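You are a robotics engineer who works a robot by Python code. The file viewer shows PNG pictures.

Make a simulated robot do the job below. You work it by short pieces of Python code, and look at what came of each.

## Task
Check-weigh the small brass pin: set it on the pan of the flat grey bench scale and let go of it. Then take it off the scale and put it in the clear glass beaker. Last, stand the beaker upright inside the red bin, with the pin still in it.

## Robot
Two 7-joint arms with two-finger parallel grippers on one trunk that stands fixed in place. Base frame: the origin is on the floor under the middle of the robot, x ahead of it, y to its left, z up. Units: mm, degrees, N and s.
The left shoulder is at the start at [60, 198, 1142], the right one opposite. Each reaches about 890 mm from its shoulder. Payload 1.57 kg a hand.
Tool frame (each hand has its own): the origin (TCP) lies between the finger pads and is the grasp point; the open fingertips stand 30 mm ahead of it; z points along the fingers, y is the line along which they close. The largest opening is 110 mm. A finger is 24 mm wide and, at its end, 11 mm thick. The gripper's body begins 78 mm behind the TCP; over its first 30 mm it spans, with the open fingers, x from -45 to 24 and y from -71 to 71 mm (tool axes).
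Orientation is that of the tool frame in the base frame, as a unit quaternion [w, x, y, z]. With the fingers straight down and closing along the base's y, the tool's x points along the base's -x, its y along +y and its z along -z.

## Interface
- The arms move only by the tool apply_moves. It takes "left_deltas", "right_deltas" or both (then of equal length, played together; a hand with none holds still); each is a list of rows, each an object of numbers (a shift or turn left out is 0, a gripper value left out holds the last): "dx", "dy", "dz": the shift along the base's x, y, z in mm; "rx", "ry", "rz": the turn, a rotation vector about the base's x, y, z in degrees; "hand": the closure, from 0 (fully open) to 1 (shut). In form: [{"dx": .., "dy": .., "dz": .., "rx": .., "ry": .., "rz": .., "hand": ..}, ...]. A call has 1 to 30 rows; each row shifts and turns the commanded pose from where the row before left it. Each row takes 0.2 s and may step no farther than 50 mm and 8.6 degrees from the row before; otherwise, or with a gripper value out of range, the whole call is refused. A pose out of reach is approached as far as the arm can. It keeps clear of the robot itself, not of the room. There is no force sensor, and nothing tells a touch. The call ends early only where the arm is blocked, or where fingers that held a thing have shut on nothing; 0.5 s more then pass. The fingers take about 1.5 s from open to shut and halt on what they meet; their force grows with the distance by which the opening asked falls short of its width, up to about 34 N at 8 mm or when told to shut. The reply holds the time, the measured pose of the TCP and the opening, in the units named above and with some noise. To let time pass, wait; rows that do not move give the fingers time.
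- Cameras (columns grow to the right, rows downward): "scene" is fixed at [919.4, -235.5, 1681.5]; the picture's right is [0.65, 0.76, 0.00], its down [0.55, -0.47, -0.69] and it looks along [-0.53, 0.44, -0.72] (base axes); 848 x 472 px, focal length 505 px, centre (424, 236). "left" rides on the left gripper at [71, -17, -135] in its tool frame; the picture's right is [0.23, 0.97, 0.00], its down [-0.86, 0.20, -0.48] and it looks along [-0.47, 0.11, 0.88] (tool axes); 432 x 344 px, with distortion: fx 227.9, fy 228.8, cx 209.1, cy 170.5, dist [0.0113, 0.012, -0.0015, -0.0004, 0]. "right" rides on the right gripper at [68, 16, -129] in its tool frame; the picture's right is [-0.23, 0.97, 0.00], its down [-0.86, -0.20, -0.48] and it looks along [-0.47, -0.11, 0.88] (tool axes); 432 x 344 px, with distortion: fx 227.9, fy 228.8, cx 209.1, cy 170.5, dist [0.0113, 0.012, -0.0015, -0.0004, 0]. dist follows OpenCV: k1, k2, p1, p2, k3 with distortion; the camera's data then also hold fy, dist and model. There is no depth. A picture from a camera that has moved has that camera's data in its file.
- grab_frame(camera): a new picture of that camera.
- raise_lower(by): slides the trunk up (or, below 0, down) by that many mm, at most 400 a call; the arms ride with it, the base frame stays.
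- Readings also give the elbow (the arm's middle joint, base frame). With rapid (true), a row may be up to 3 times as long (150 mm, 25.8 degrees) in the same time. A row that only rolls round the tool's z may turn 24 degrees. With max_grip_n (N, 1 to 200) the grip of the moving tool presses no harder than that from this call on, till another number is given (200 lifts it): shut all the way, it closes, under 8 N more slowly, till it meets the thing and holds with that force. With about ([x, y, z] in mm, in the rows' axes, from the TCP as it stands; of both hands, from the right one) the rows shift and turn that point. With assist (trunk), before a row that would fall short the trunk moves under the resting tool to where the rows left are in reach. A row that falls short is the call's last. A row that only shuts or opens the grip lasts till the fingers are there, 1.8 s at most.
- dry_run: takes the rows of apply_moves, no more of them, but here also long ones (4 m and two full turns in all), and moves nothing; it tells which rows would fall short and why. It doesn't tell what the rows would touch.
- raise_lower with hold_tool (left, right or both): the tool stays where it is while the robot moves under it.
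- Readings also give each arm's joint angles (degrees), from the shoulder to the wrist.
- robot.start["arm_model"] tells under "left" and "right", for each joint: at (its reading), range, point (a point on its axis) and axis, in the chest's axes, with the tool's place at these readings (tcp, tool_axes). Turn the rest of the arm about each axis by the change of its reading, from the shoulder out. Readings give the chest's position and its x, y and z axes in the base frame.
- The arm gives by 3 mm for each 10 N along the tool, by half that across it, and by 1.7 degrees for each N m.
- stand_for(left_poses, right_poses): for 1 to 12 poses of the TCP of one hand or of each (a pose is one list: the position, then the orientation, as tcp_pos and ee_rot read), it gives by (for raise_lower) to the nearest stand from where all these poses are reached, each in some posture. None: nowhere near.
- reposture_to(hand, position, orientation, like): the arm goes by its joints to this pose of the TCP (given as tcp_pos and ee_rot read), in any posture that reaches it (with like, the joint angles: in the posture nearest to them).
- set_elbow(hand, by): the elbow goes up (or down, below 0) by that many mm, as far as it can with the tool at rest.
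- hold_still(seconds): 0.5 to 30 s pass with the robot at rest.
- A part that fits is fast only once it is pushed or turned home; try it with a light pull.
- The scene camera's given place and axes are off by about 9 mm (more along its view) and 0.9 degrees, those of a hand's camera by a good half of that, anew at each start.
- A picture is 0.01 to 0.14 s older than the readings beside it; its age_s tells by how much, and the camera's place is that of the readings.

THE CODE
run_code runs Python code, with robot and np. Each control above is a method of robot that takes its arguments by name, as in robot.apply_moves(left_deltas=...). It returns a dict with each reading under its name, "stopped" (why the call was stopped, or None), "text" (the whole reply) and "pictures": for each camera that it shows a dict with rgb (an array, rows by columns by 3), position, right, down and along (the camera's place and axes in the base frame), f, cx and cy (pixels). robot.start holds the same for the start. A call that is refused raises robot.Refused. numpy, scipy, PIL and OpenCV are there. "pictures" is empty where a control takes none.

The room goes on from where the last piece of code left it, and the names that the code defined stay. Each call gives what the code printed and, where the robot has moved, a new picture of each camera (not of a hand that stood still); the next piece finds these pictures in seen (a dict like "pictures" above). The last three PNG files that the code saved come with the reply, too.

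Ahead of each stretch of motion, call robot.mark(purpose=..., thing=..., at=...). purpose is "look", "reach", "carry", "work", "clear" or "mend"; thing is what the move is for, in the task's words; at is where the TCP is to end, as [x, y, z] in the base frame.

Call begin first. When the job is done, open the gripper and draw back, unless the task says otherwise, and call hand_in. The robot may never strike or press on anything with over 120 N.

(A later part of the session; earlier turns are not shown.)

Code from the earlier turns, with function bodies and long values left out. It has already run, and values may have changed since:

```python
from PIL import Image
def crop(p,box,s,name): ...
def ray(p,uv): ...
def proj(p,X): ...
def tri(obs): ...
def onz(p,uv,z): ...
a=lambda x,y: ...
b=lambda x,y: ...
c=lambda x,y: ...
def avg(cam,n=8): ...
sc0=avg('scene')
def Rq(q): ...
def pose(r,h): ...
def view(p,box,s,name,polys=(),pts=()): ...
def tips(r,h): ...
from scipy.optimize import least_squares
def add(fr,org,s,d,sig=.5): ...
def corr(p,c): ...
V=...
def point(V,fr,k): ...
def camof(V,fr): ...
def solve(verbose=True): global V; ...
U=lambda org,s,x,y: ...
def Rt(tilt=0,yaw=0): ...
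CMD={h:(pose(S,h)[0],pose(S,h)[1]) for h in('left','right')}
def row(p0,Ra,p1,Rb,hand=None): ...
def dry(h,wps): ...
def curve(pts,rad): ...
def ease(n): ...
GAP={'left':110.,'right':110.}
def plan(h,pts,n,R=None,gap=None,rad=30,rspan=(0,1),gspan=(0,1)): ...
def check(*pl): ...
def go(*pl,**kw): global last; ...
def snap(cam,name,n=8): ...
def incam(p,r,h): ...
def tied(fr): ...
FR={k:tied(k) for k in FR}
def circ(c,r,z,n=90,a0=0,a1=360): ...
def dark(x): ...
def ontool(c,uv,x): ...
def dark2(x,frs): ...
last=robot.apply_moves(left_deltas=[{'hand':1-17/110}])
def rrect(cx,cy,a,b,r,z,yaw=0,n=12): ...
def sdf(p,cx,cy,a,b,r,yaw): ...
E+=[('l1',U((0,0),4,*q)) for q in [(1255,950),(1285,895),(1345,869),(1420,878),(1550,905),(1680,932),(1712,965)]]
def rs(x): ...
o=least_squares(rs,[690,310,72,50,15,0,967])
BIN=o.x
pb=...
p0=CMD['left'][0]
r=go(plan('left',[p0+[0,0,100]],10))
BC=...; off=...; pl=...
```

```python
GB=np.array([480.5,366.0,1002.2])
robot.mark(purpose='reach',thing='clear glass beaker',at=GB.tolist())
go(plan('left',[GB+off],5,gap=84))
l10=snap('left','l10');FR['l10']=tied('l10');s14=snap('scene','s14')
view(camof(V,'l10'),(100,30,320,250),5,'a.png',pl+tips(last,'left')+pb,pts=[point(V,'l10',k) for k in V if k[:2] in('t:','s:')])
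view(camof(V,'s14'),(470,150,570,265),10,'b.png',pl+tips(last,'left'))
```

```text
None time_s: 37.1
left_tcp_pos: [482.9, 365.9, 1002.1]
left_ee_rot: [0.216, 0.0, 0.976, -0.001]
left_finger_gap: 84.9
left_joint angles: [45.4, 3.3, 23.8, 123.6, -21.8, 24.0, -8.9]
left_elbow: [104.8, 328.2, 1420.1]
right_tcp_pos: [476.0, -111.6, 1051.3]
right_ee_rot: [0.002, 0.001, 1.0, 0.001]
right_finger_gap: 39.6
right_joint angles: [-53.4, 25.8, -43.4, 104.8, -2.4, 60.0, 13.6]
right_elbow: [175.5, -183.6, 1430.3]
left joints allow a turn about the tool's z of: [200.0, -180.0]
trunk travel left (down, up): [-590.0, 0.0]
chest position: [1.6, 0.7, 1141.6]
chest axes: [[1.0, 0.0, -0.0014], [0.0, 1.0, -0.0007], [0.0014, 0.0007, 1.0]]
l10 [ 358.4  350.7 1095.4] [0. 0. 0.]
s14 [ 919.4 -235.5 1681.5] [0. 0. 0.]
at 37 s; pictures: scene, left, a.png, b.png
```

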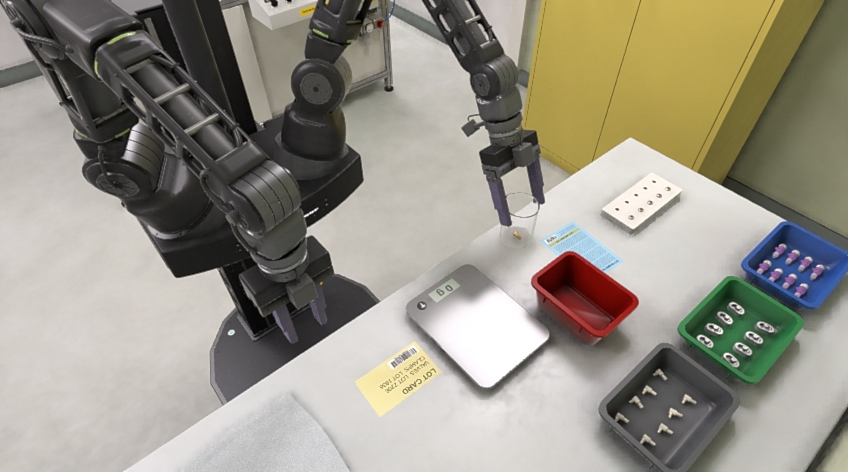

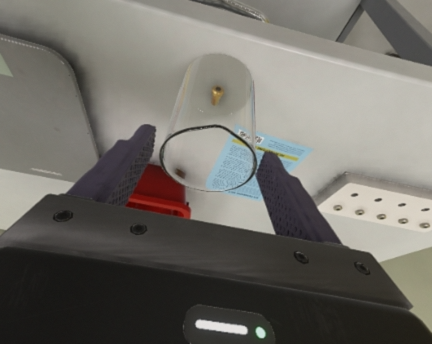

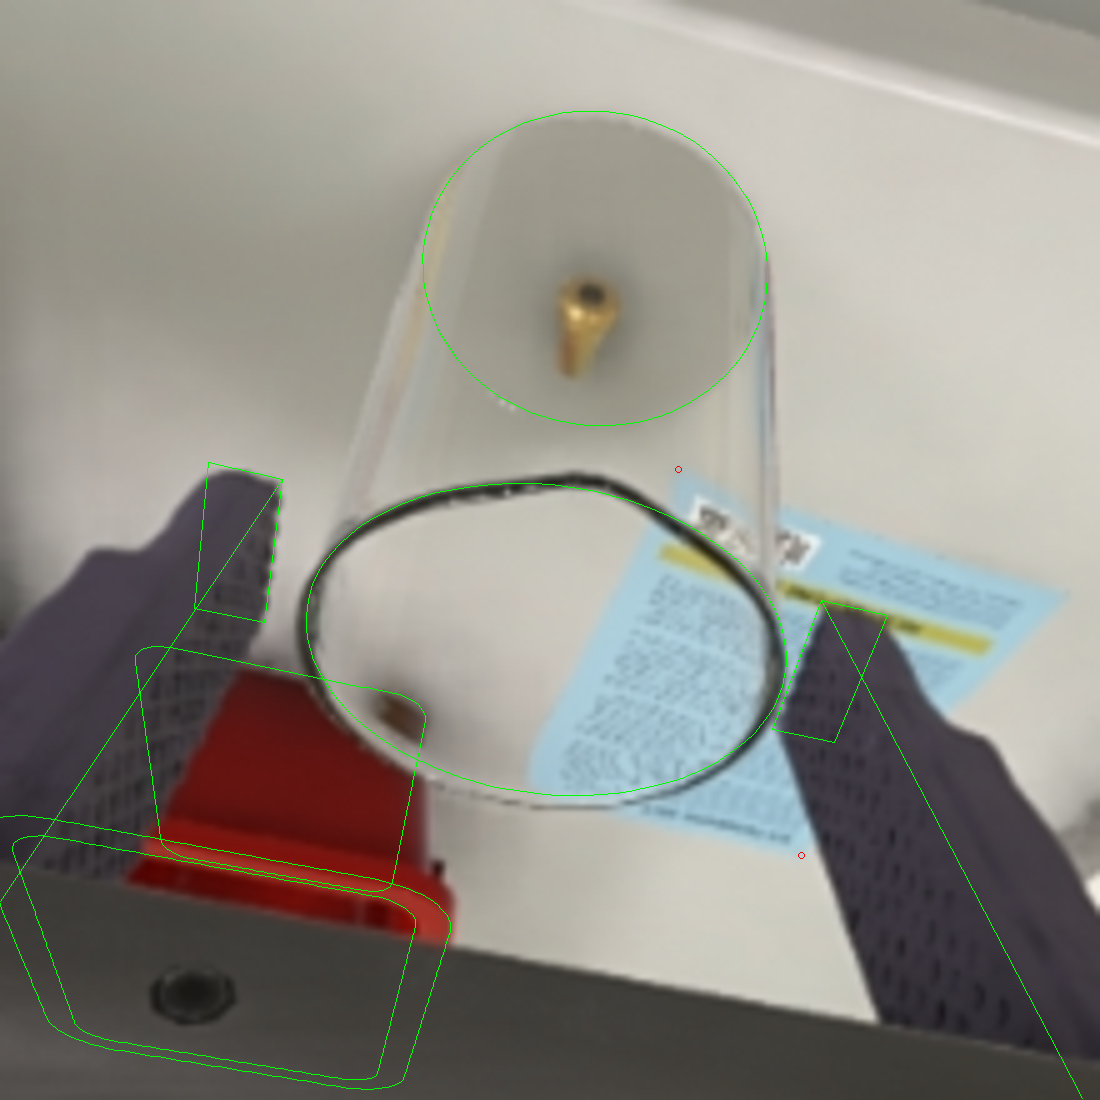

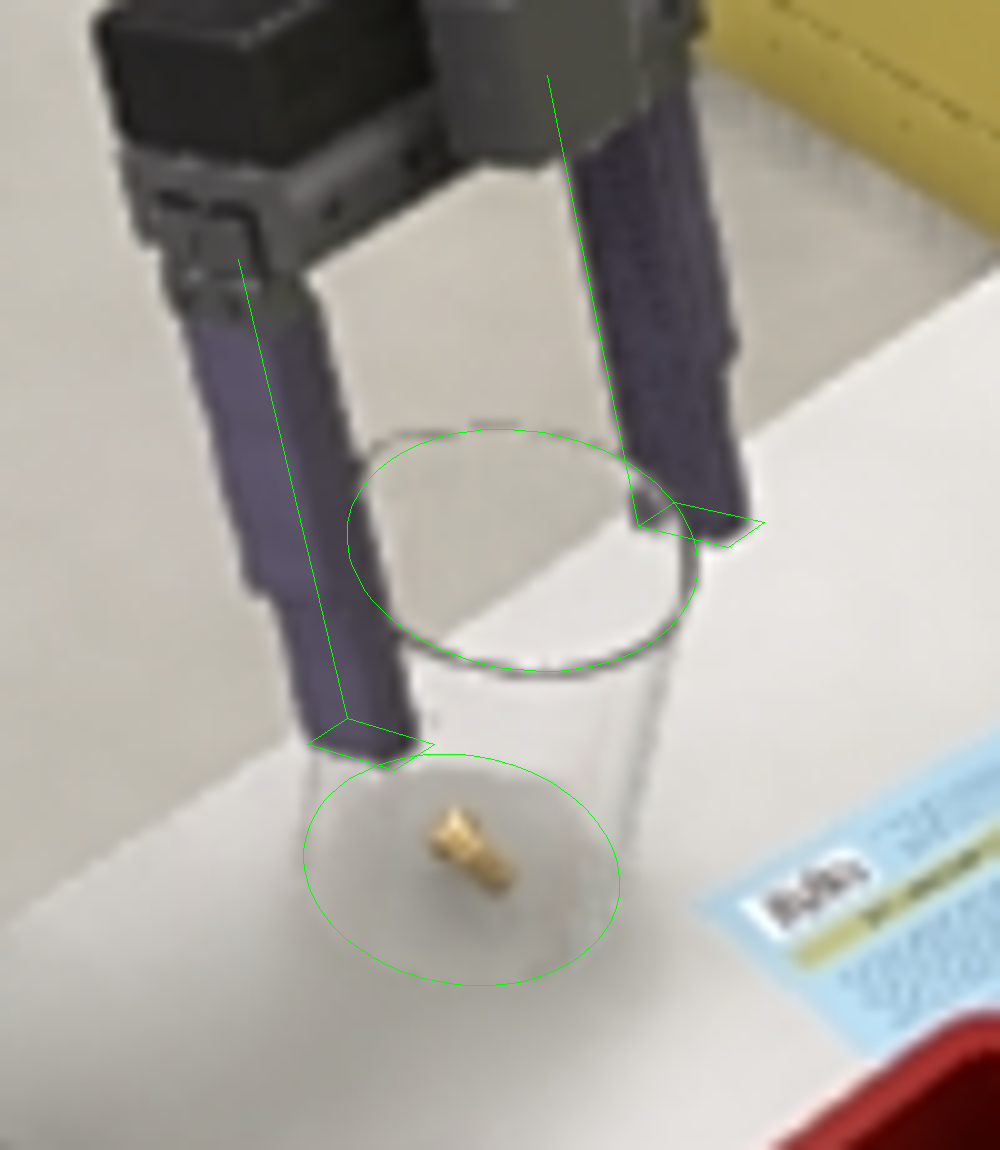

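```python
robot.mark(purpose='reach',thing='clear glass beaker',at=[482.5,366,1002])
last=robot.apply_moves(left_deltas=[{'hand':1}],max_grip_n=14);print(last['stopped'],last['text']);GAP['left']=0
l11=snap('left','l11');FR['l11']=tied('l11');s15=snap('scene','s15')
view(camof(V,'l11'),(100,30,320,250),5,'a.png',pl)
Tg,Rg=pose(last,'left');CMDg=CMD['left'][0].copy()
plT=[(q-Tg)@Rg for q in pl]
```

```text
None time_s: 38.7
left_tcp_pos: [482.9, 366.1, 1002.1]
left_ee_rot: [0.216, -0.001, 0.976, 0.0]
left_finger_gap: 70.5
left_joint angles: [45.4, 3.3, 23.8, 123.5, -21.8, 24.1, -8.8]
left_elbow: [104.8, 328.2, 1420.1]
right_tcp_pos: [476.0, -111.6, 1051.2]
right_ee_rot: [0.002, 0.001, 1.0, 0.001]
right_finger_gap: 39.6
right_joint angles: [-53.4, 25.8, -43.4, 104.8, -2.4, 60.0, 13.6]
right_elbow: [175.5, -183.6, 1430.3]
left joints allow a turn about the tool's z of: [200.0, -180.0]
trunk travel left (down, up): [-590.0, 0.0]
chest position: [1.7, 0.7, 1141.6]
chest axes: [[1.0, 0.0, -0.0014], [0.0, 1.0, -0.0007], [0.0014, 0.0007, 1.0]]
l11 [ 358.5  350.7 1095.6] [0. 0. 0.]
s15 [ 919.4 -235.5 1681.5] [0. 0. 0.]
at 39 s; pictures: scene, left, a.png
```

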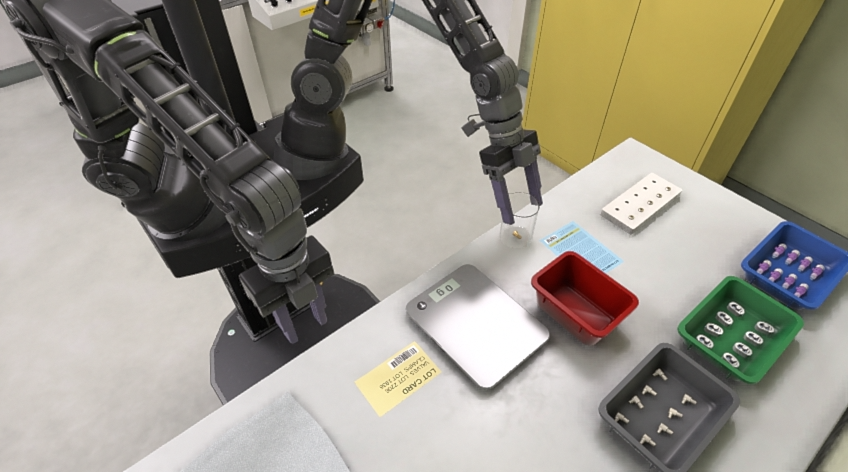

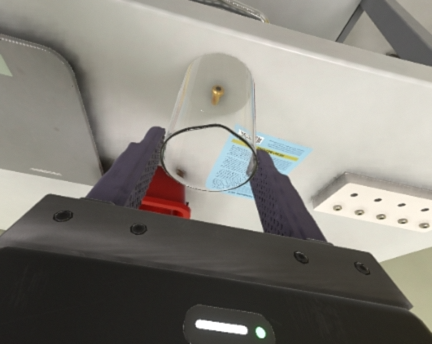

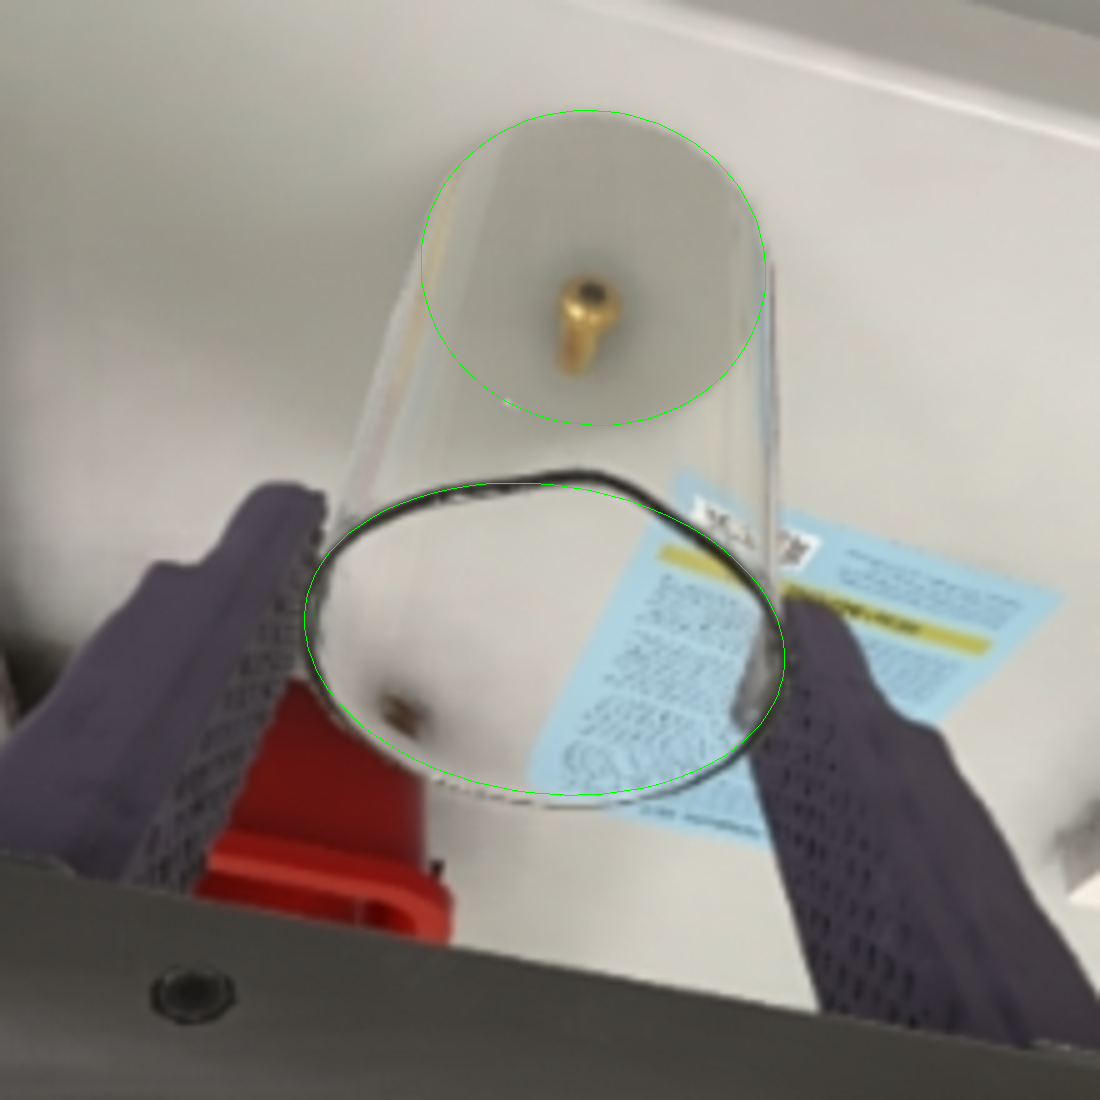

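```python
off=CMD['left'][0]-np.array(last['left_tcp_pos']);print(off)
p0=CMD['left'][0]
robot.mark(purpose='carry',thing='clear glass beaker',at=[683,310.5,1004.5])
pl_=plan('left',[p0+[0,0,97],np.array([685,310.5,1099])+off,np.array([685,310.5,1081])+off],16,rad=[65,18])
print(pl_['path']-off)
go(pl_)
l12=snap('left','l12');FR['l12']=tied('l12');s16=snap('scene','s16')
T,R=pose(last,'left');plw=[q@R.T+T for q in plT]
view(camof(V,'l12'),(90,10,340,250),5,'a.png',plw+pb)
view(camof(V,'s16'),(520,190,660,355),7,'b.png',plw+pb)
```

```text
[ 0.21 -0.21 -1.9 ]
[[ 482.9   366.1  1007.74]
 [ 482.9   366.1  1021.44]
 [ 483.27  366.   1043.18]
 [ 487.48  364.84 1064.41]
 [ 498.52  361.8  1082.7 ]
 [ 516.09  356.97 1094.23]
 [ 536.55  351.34 1098.66]
 [ 557.52  345.57 1099.06]
 [ 578.49  339.8  1099.05]
 [ 599.46  334.03 1099.04]
 [ 620.44  328.26 1099.03]
 [ 641.41  322.49 1099.02]
 [ 662.38  316.72 1099.01]
 [ 679.41  312.04 1095.62]
 [ 684.64  310.6  1085.74]
 [ 685.    310.5  1081.  ]]
None time_s: 42.3
left_tcp_pos: [683.5, 312.7, 1083.1]
left_ee_rot: [0.216, 0.0, 0.976, 0.0]
left_finger_gap: 70.4
left_joint angles: [24.5, 33.4, 29.1, 74.8, -41.4, 53.4, 11.2]
left_elbow: [246.2, 345.1, 1343.8]
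right_tcp_pos: [476.0, -111.6, 1051.3]
right_ee_rot: [0.002, 0.001, 1.0, 0.001]
right_finger_gap: 39.6
right_joint angles: [-53.5, 25.7, -43.4, 105.1, -2.5, 59.8, 13.7]
right_elbow: [173.8, -186.3, 1430.9]
left joints allow a turn about the tool's z of: [190.0, -210.0]
trunk travel left (down, up): [-590.0, 0.0]
chest position: [2.7, 0.5, 1140.8]
chest axes: [[1.0, 0.0, -0.002], [0.0, 1.0, -0.0007], [0.002, 0.0007, 1.0]]
l12 [ 559.6  293.2 1175.4] [0. 0. 0.]
s16 [ 919.4 -235.5 1681.5] [0. 0. 0.]
at 42 s; pictures: scene, left, a.png, b.png
```

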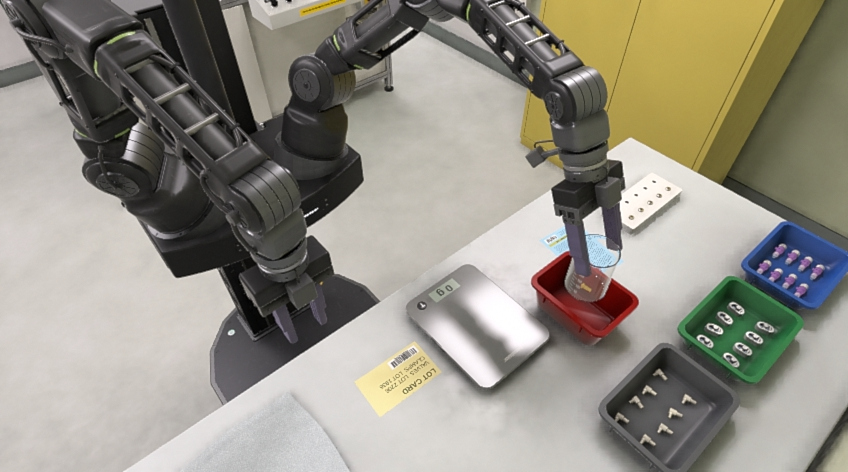

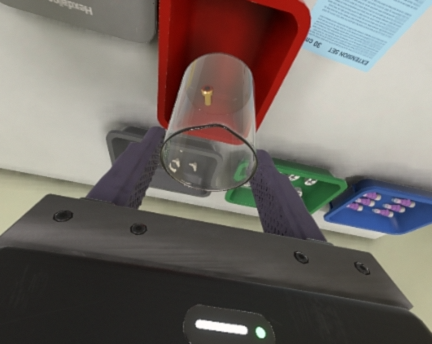

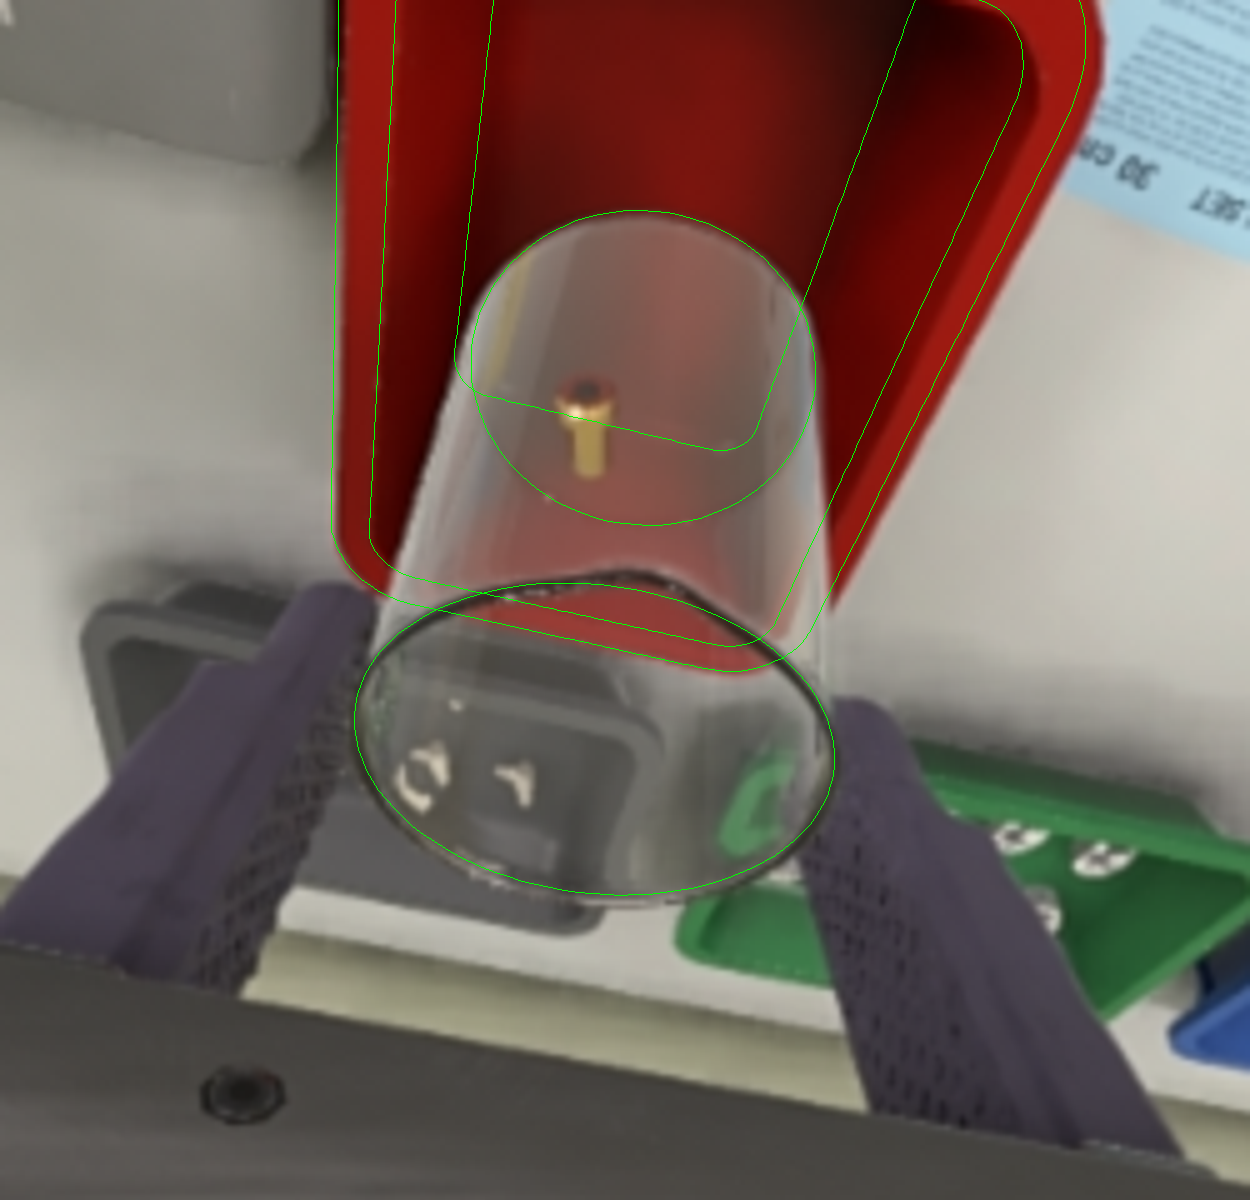

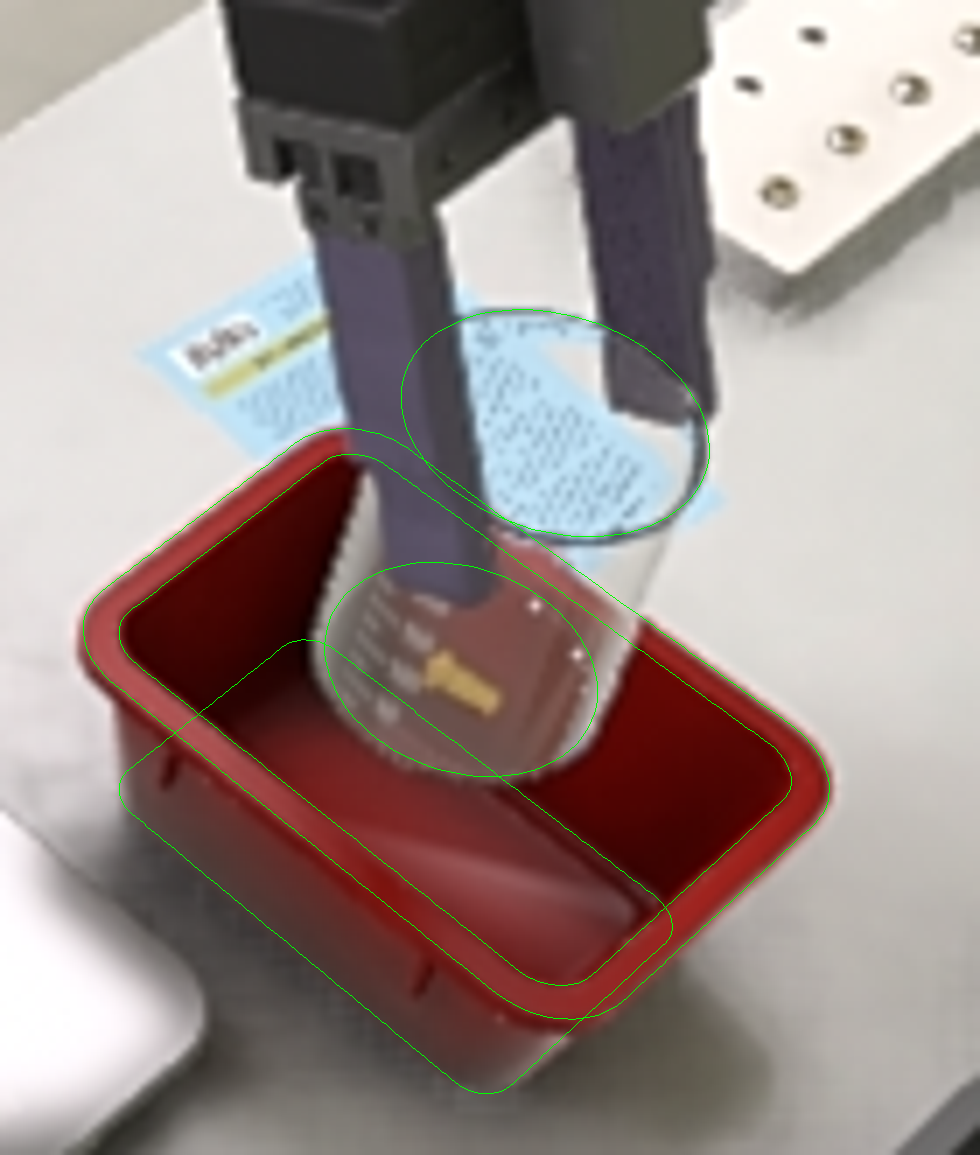

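```python
off=CMD['left'][0]-np.array(last['left_tcp_pos']);print(off)
tg=np.array([684.5,311.7,1004.3])
robot.mark(purpose='carry',thing='clear glass beaker',at=tg.tolist())
go(plan('left',[tg+off],11))
l13=snap('left','l13');FR['l13']=tied('l13');s17=snap('scene','s17')
T,R=pose(last,'left');plw=[q@R.T+T for q in plT]
view(camof(V,'l13'),(90,10,340,250),5,'a.png',plw+pb)
view(camof(V,'s17'),(520,190,660,355),7,'b.png',plw+pb)
```

```text
[ 1.71 -2.41 -4.  ]
None time_s: 44.6
left_tcp_pos: [685.5, 309.3, 1006.2]
left_ee_rot: [0.219, 0.0, 0.976, 0.0]
left_finger_gap: 70.4
left_joint angles: [26.2, 38.0, 27.0, 80.2, -46.4, 44.0, 15.4]
left_elbow: [261.0, 350.4, 1326.4]
right_tcp_pos: [475.6, -111.7, 1051.4]
right_ee_rot: [0.002, 0.0, 1.0, 0.001]
right_finger_gap: 39.6
right_joint angles: [-53.5, 25.8, -43.4, 105.0, -2.4, 59.8, 13.6]
right_elbow: [174.3, -186.4, 1431.6]
left joints allow a turn about the tool's z of: [200.0, -220.0]
trunk travel left (down, up): [-590.0, 0.0]
chest position: [1.1, 1.4, 1141.3]
chest axes: [[1.0, 0.0001, -0.0014], [-0.0001, 1.0, -0.0005], [0.0014, 0.0005, 1.0]]
l13 [ 560.5  291.9 1099. ] [0. 0. 0.]
s17 [ 919.4 -235.5 1681.5] [0. 0. 0.]
at 45 s; pictures: scene, left, a.png, b.png
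```

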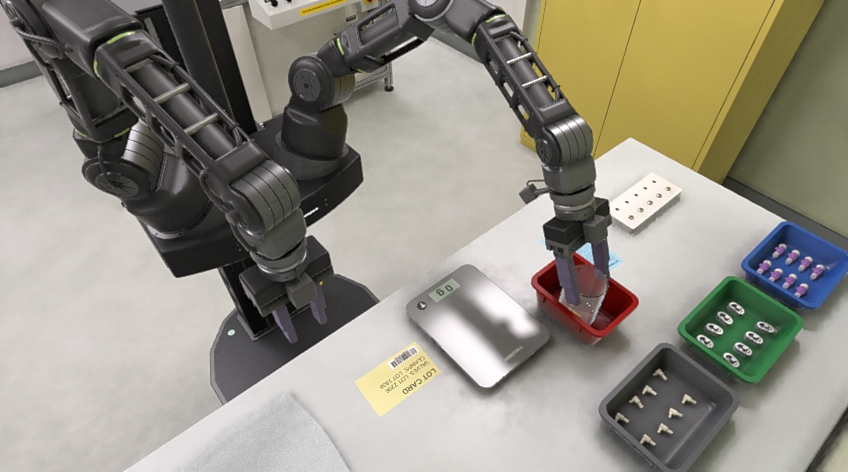

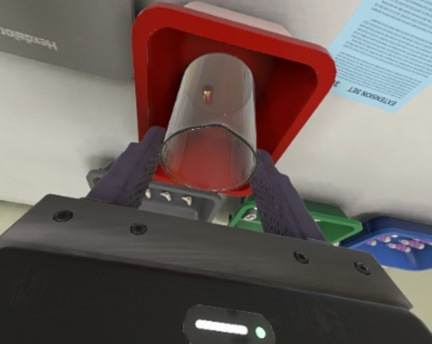

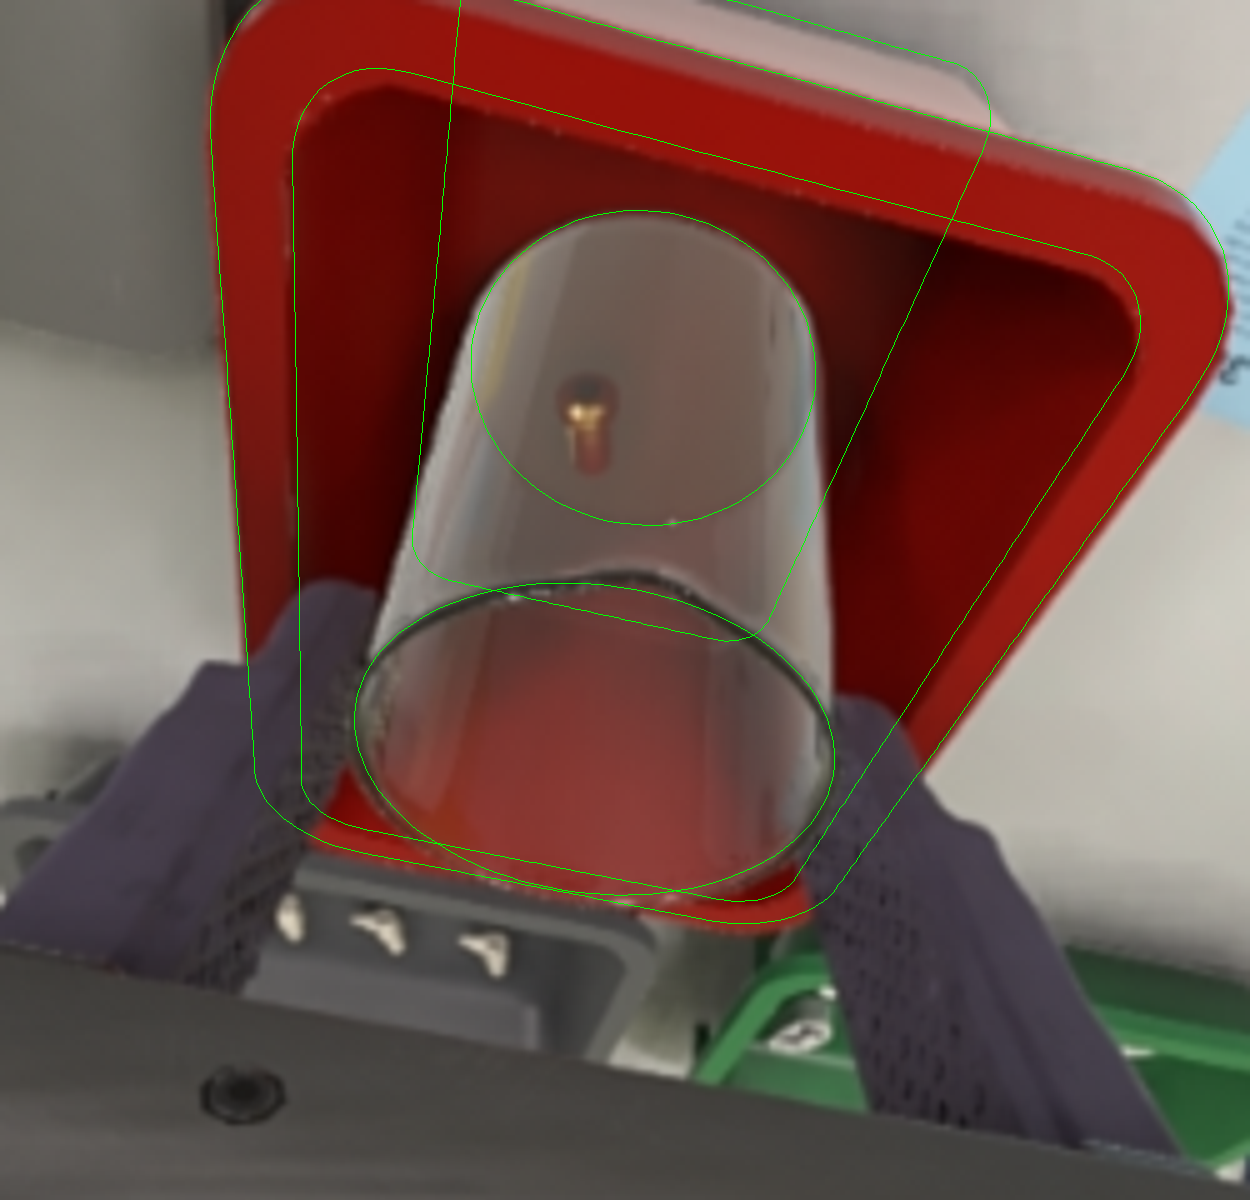

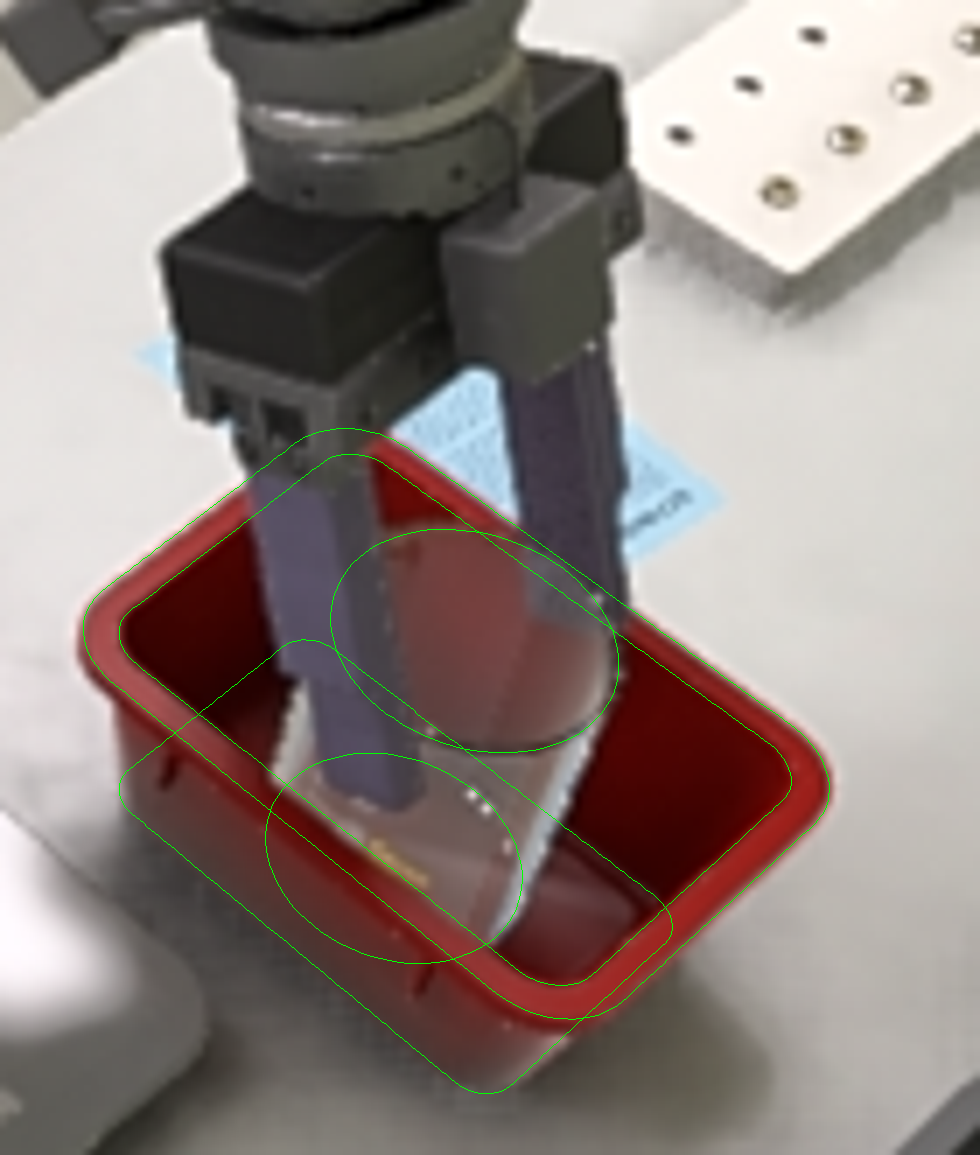

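```python
robot.mark(purpose='clear',thing='clear glass beaker',at=[685,310,1005])
last=robot.apply_moves(left_deltas=[{'hand':1-92/110}]);print(last['stopped'],last['text']);GAP['left']=92
l14=snap('left','l14');FR['l14']=tied('l14')
view(camof(V,'l14'),(90,10,340,250),5,'a.png',plw+pb)
```

```text
None time_s: 45.8
left_tcp_pos: [686.3, 309.8, 1002.1]
left_ee_rot: [0.218, 0.0, 0.976, -0.001]
left_finger_gap: 91.5
left_joint angles: [26.3, 38.1, 26.8, 80.5, -46.4, 43.6, 15.5]
left_elbow: [259.6, 350.0, 1322.9]
right_tcp_pos: [476.1, -111.6, 1051.3]
right_ee_rot: [0.002, 0.001, 1.0, 0.001]
right_finger_gap: 39.6
right_joint angles: [-53.5, 25.7, -43.4, 105.0, -2.5, 59.8, 13.7]
right_elbow: [174.3, -186.4, 1431.6]
left joints allow a turn about the tool's z of: [200.0, -220.0]
trunk travel left (down, up): [-590.0, 0.0]
chest position: [1.0, 0.3, 1141.9]
chest axes: [[1.0, 0.0, -0.002], [0.0, 1.0, -0.0007], [0.002, 0.0007, 1.0]]
l14 [ 561.5  293.3 1096.6] [0. 0. 0.]
at 46 s; pictures: scene, left, a.png
```

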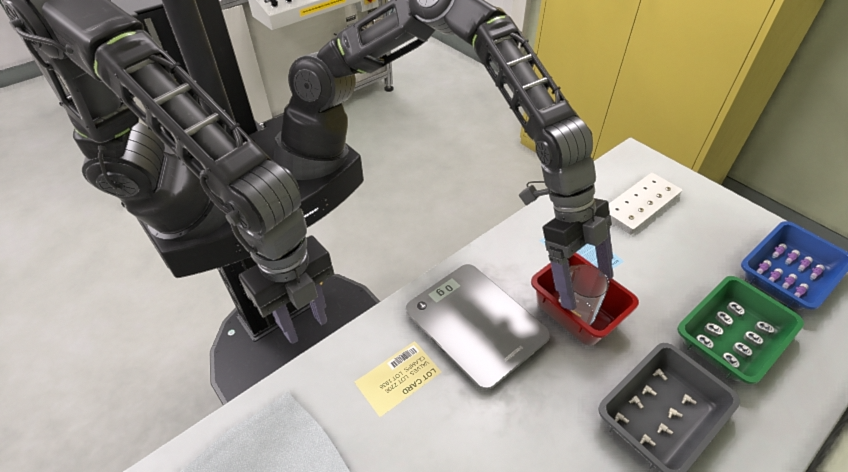

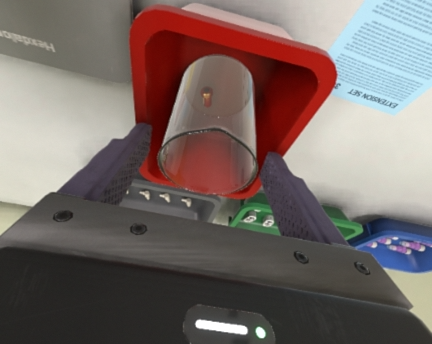

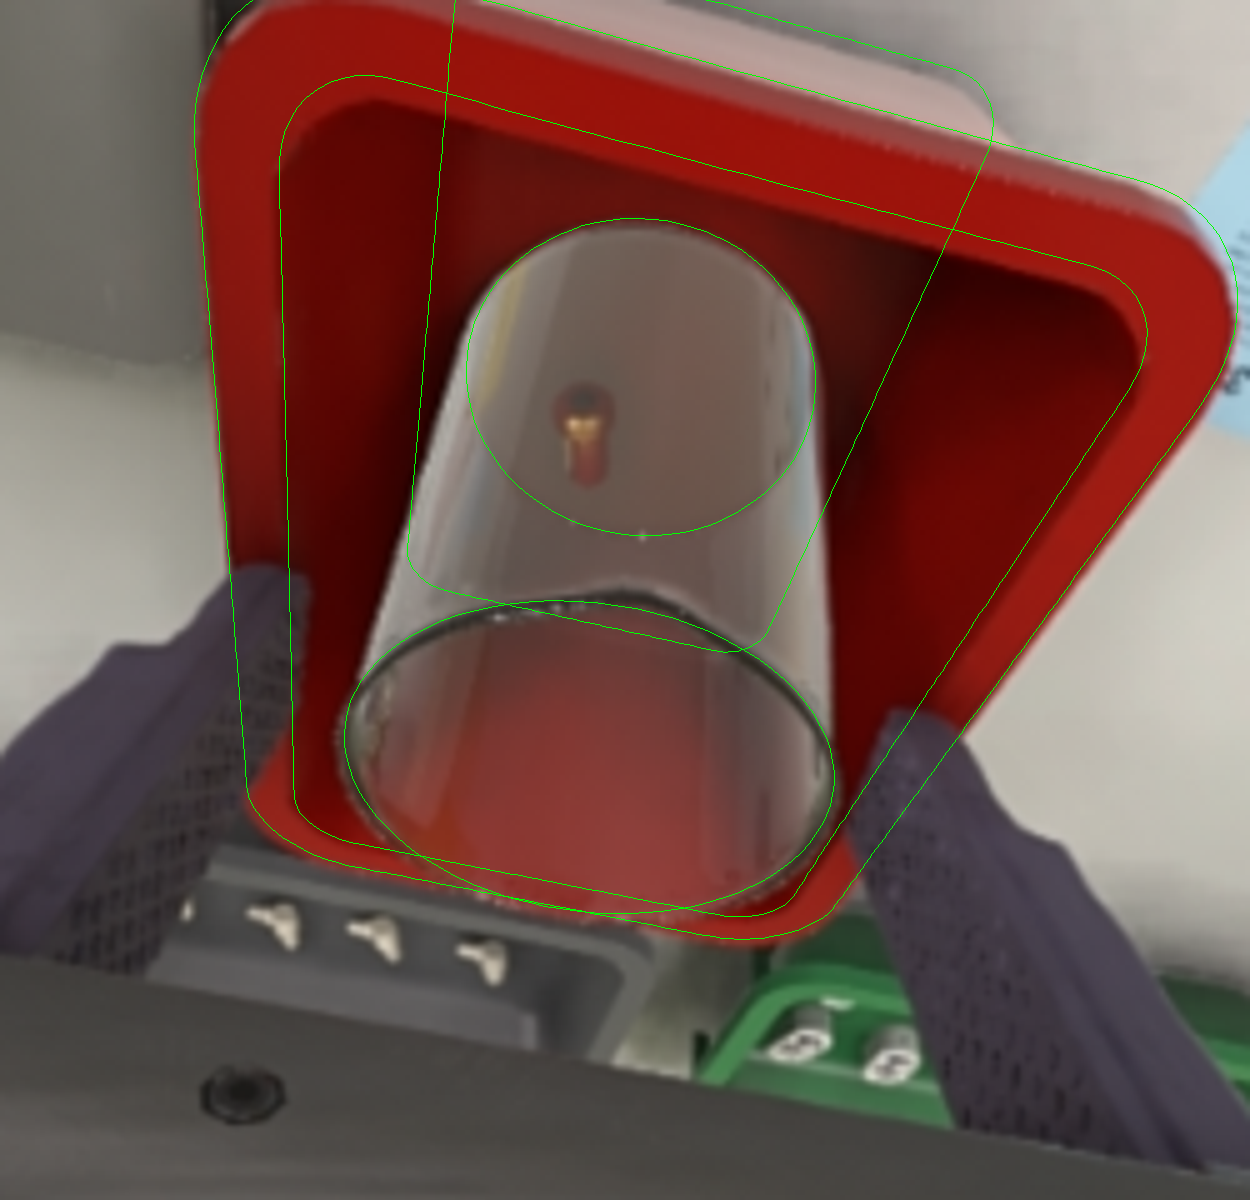

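```python
p0=CMD['left'][0]
robot.mark(purpose='clear',thing='clear glass beaker',at=[596,310,1122])
go(plan('left',[p0+[0,0,65],p0+[-90,0,120]],11,rad=25))
l15=snap('left','l15');FR['l15']=tied('l15');s18=snap('scene','s18')
view(camof(V,'l15'),(120,20,300,180),6,'a.png')
view(camof(V,'s18'),(520,240,650,355),8,'b.png',plw[:1]+pb[:1])
d=np.abs(s18['rgb'].astype(int)-sc0['rgb']).max(2);Image.fromarray(np.clip(d*3,0,255).astype(np.uint8)).save('c.png')
```

```text
None time_s: 48.5
left_tcp_pos: [595.1, 308.9, 1122.2]
left_ee_rot: [0.218, 0.0, 0.976, -0.001]
left_finger_gap: 91.5
left_joint angles: [31.9, 14.1, 32.0, 95.1, -32.7, 49.6, 9.4]
left_elbow: [159.7, 336.4, 1402.3]
right_tcp_pos: [476.1, -111.6, 1051.2]
right_ee_rot: [0.002, 0.001, 1.0, 0.001]
right_finger_gap: 39.6
right_joint angles: [-53.4, 25.8, -43.4, 104.9, -2.4, 59.9, 13.6]
right_elbow: [174.2, -183.0, 1428.9]
left joints allow a turn about the tool's z of: [200.0, -170.0]
trunk travel left (down, up): [-590.0, 0.0]
chest position: [0.6, 0.2, 1141.9]
chest axes: [[1.0, 0.0, -0.0016], [0.0, 1.0, -0.0006], [0.0016, 0.0006, 1.0]]
l15 [ 471.9  292.9 1216.4] [0. 0. 0.]
s18 [ 919.4 -235.5 1681.5] [0. 0. 0.]
at 49 s; pictures: scene, left, a.png, b.png, c.png
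```

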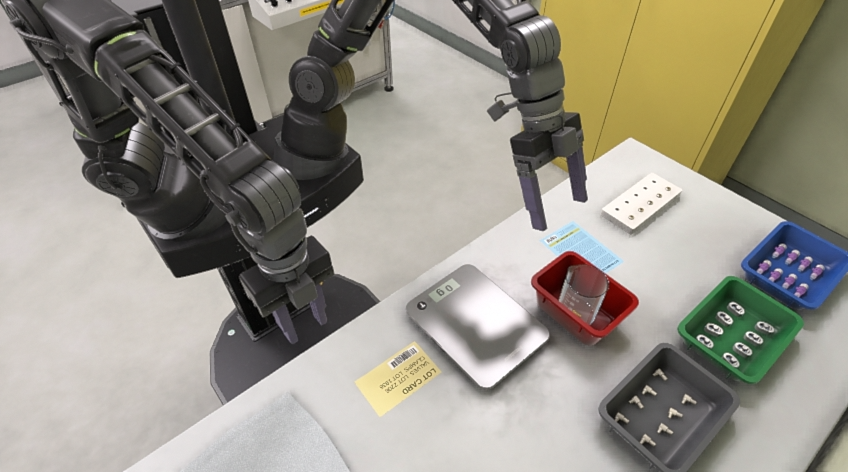

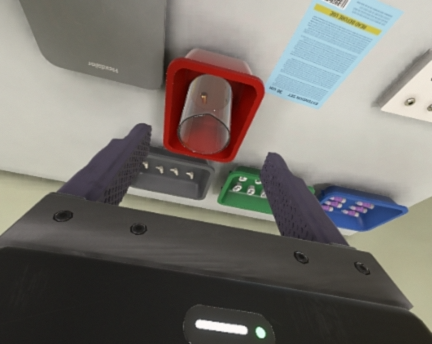

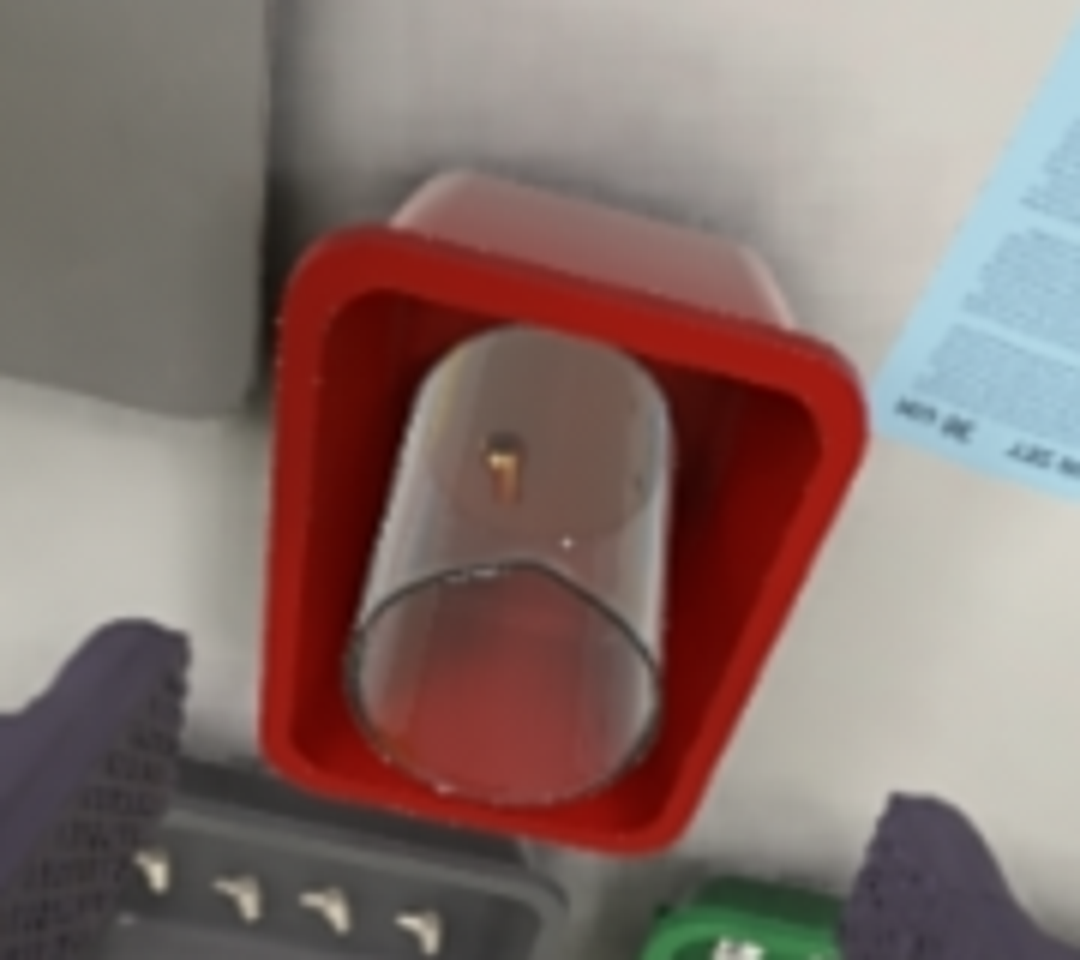

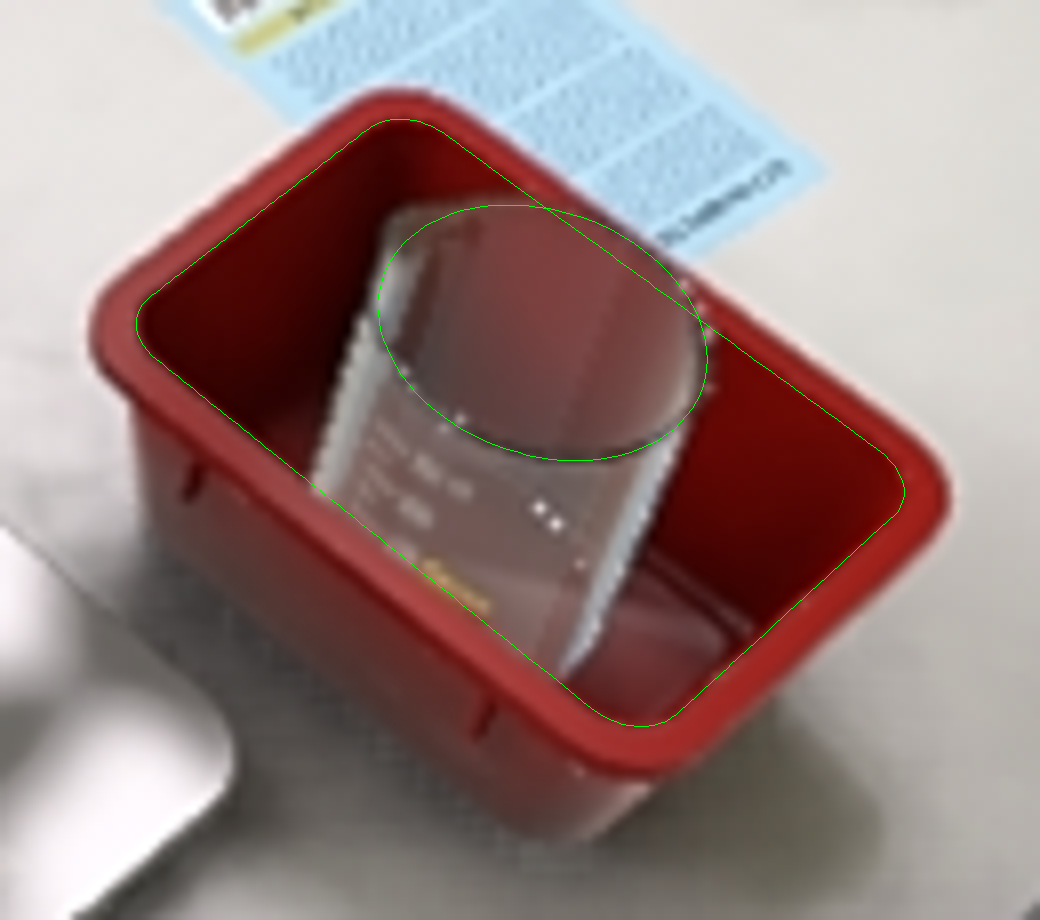

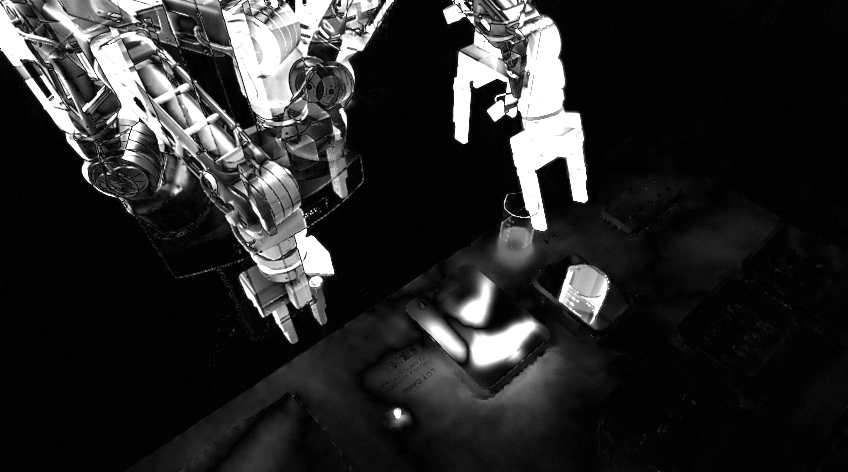

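Request:
hand_in()

```text
Handed in.
```

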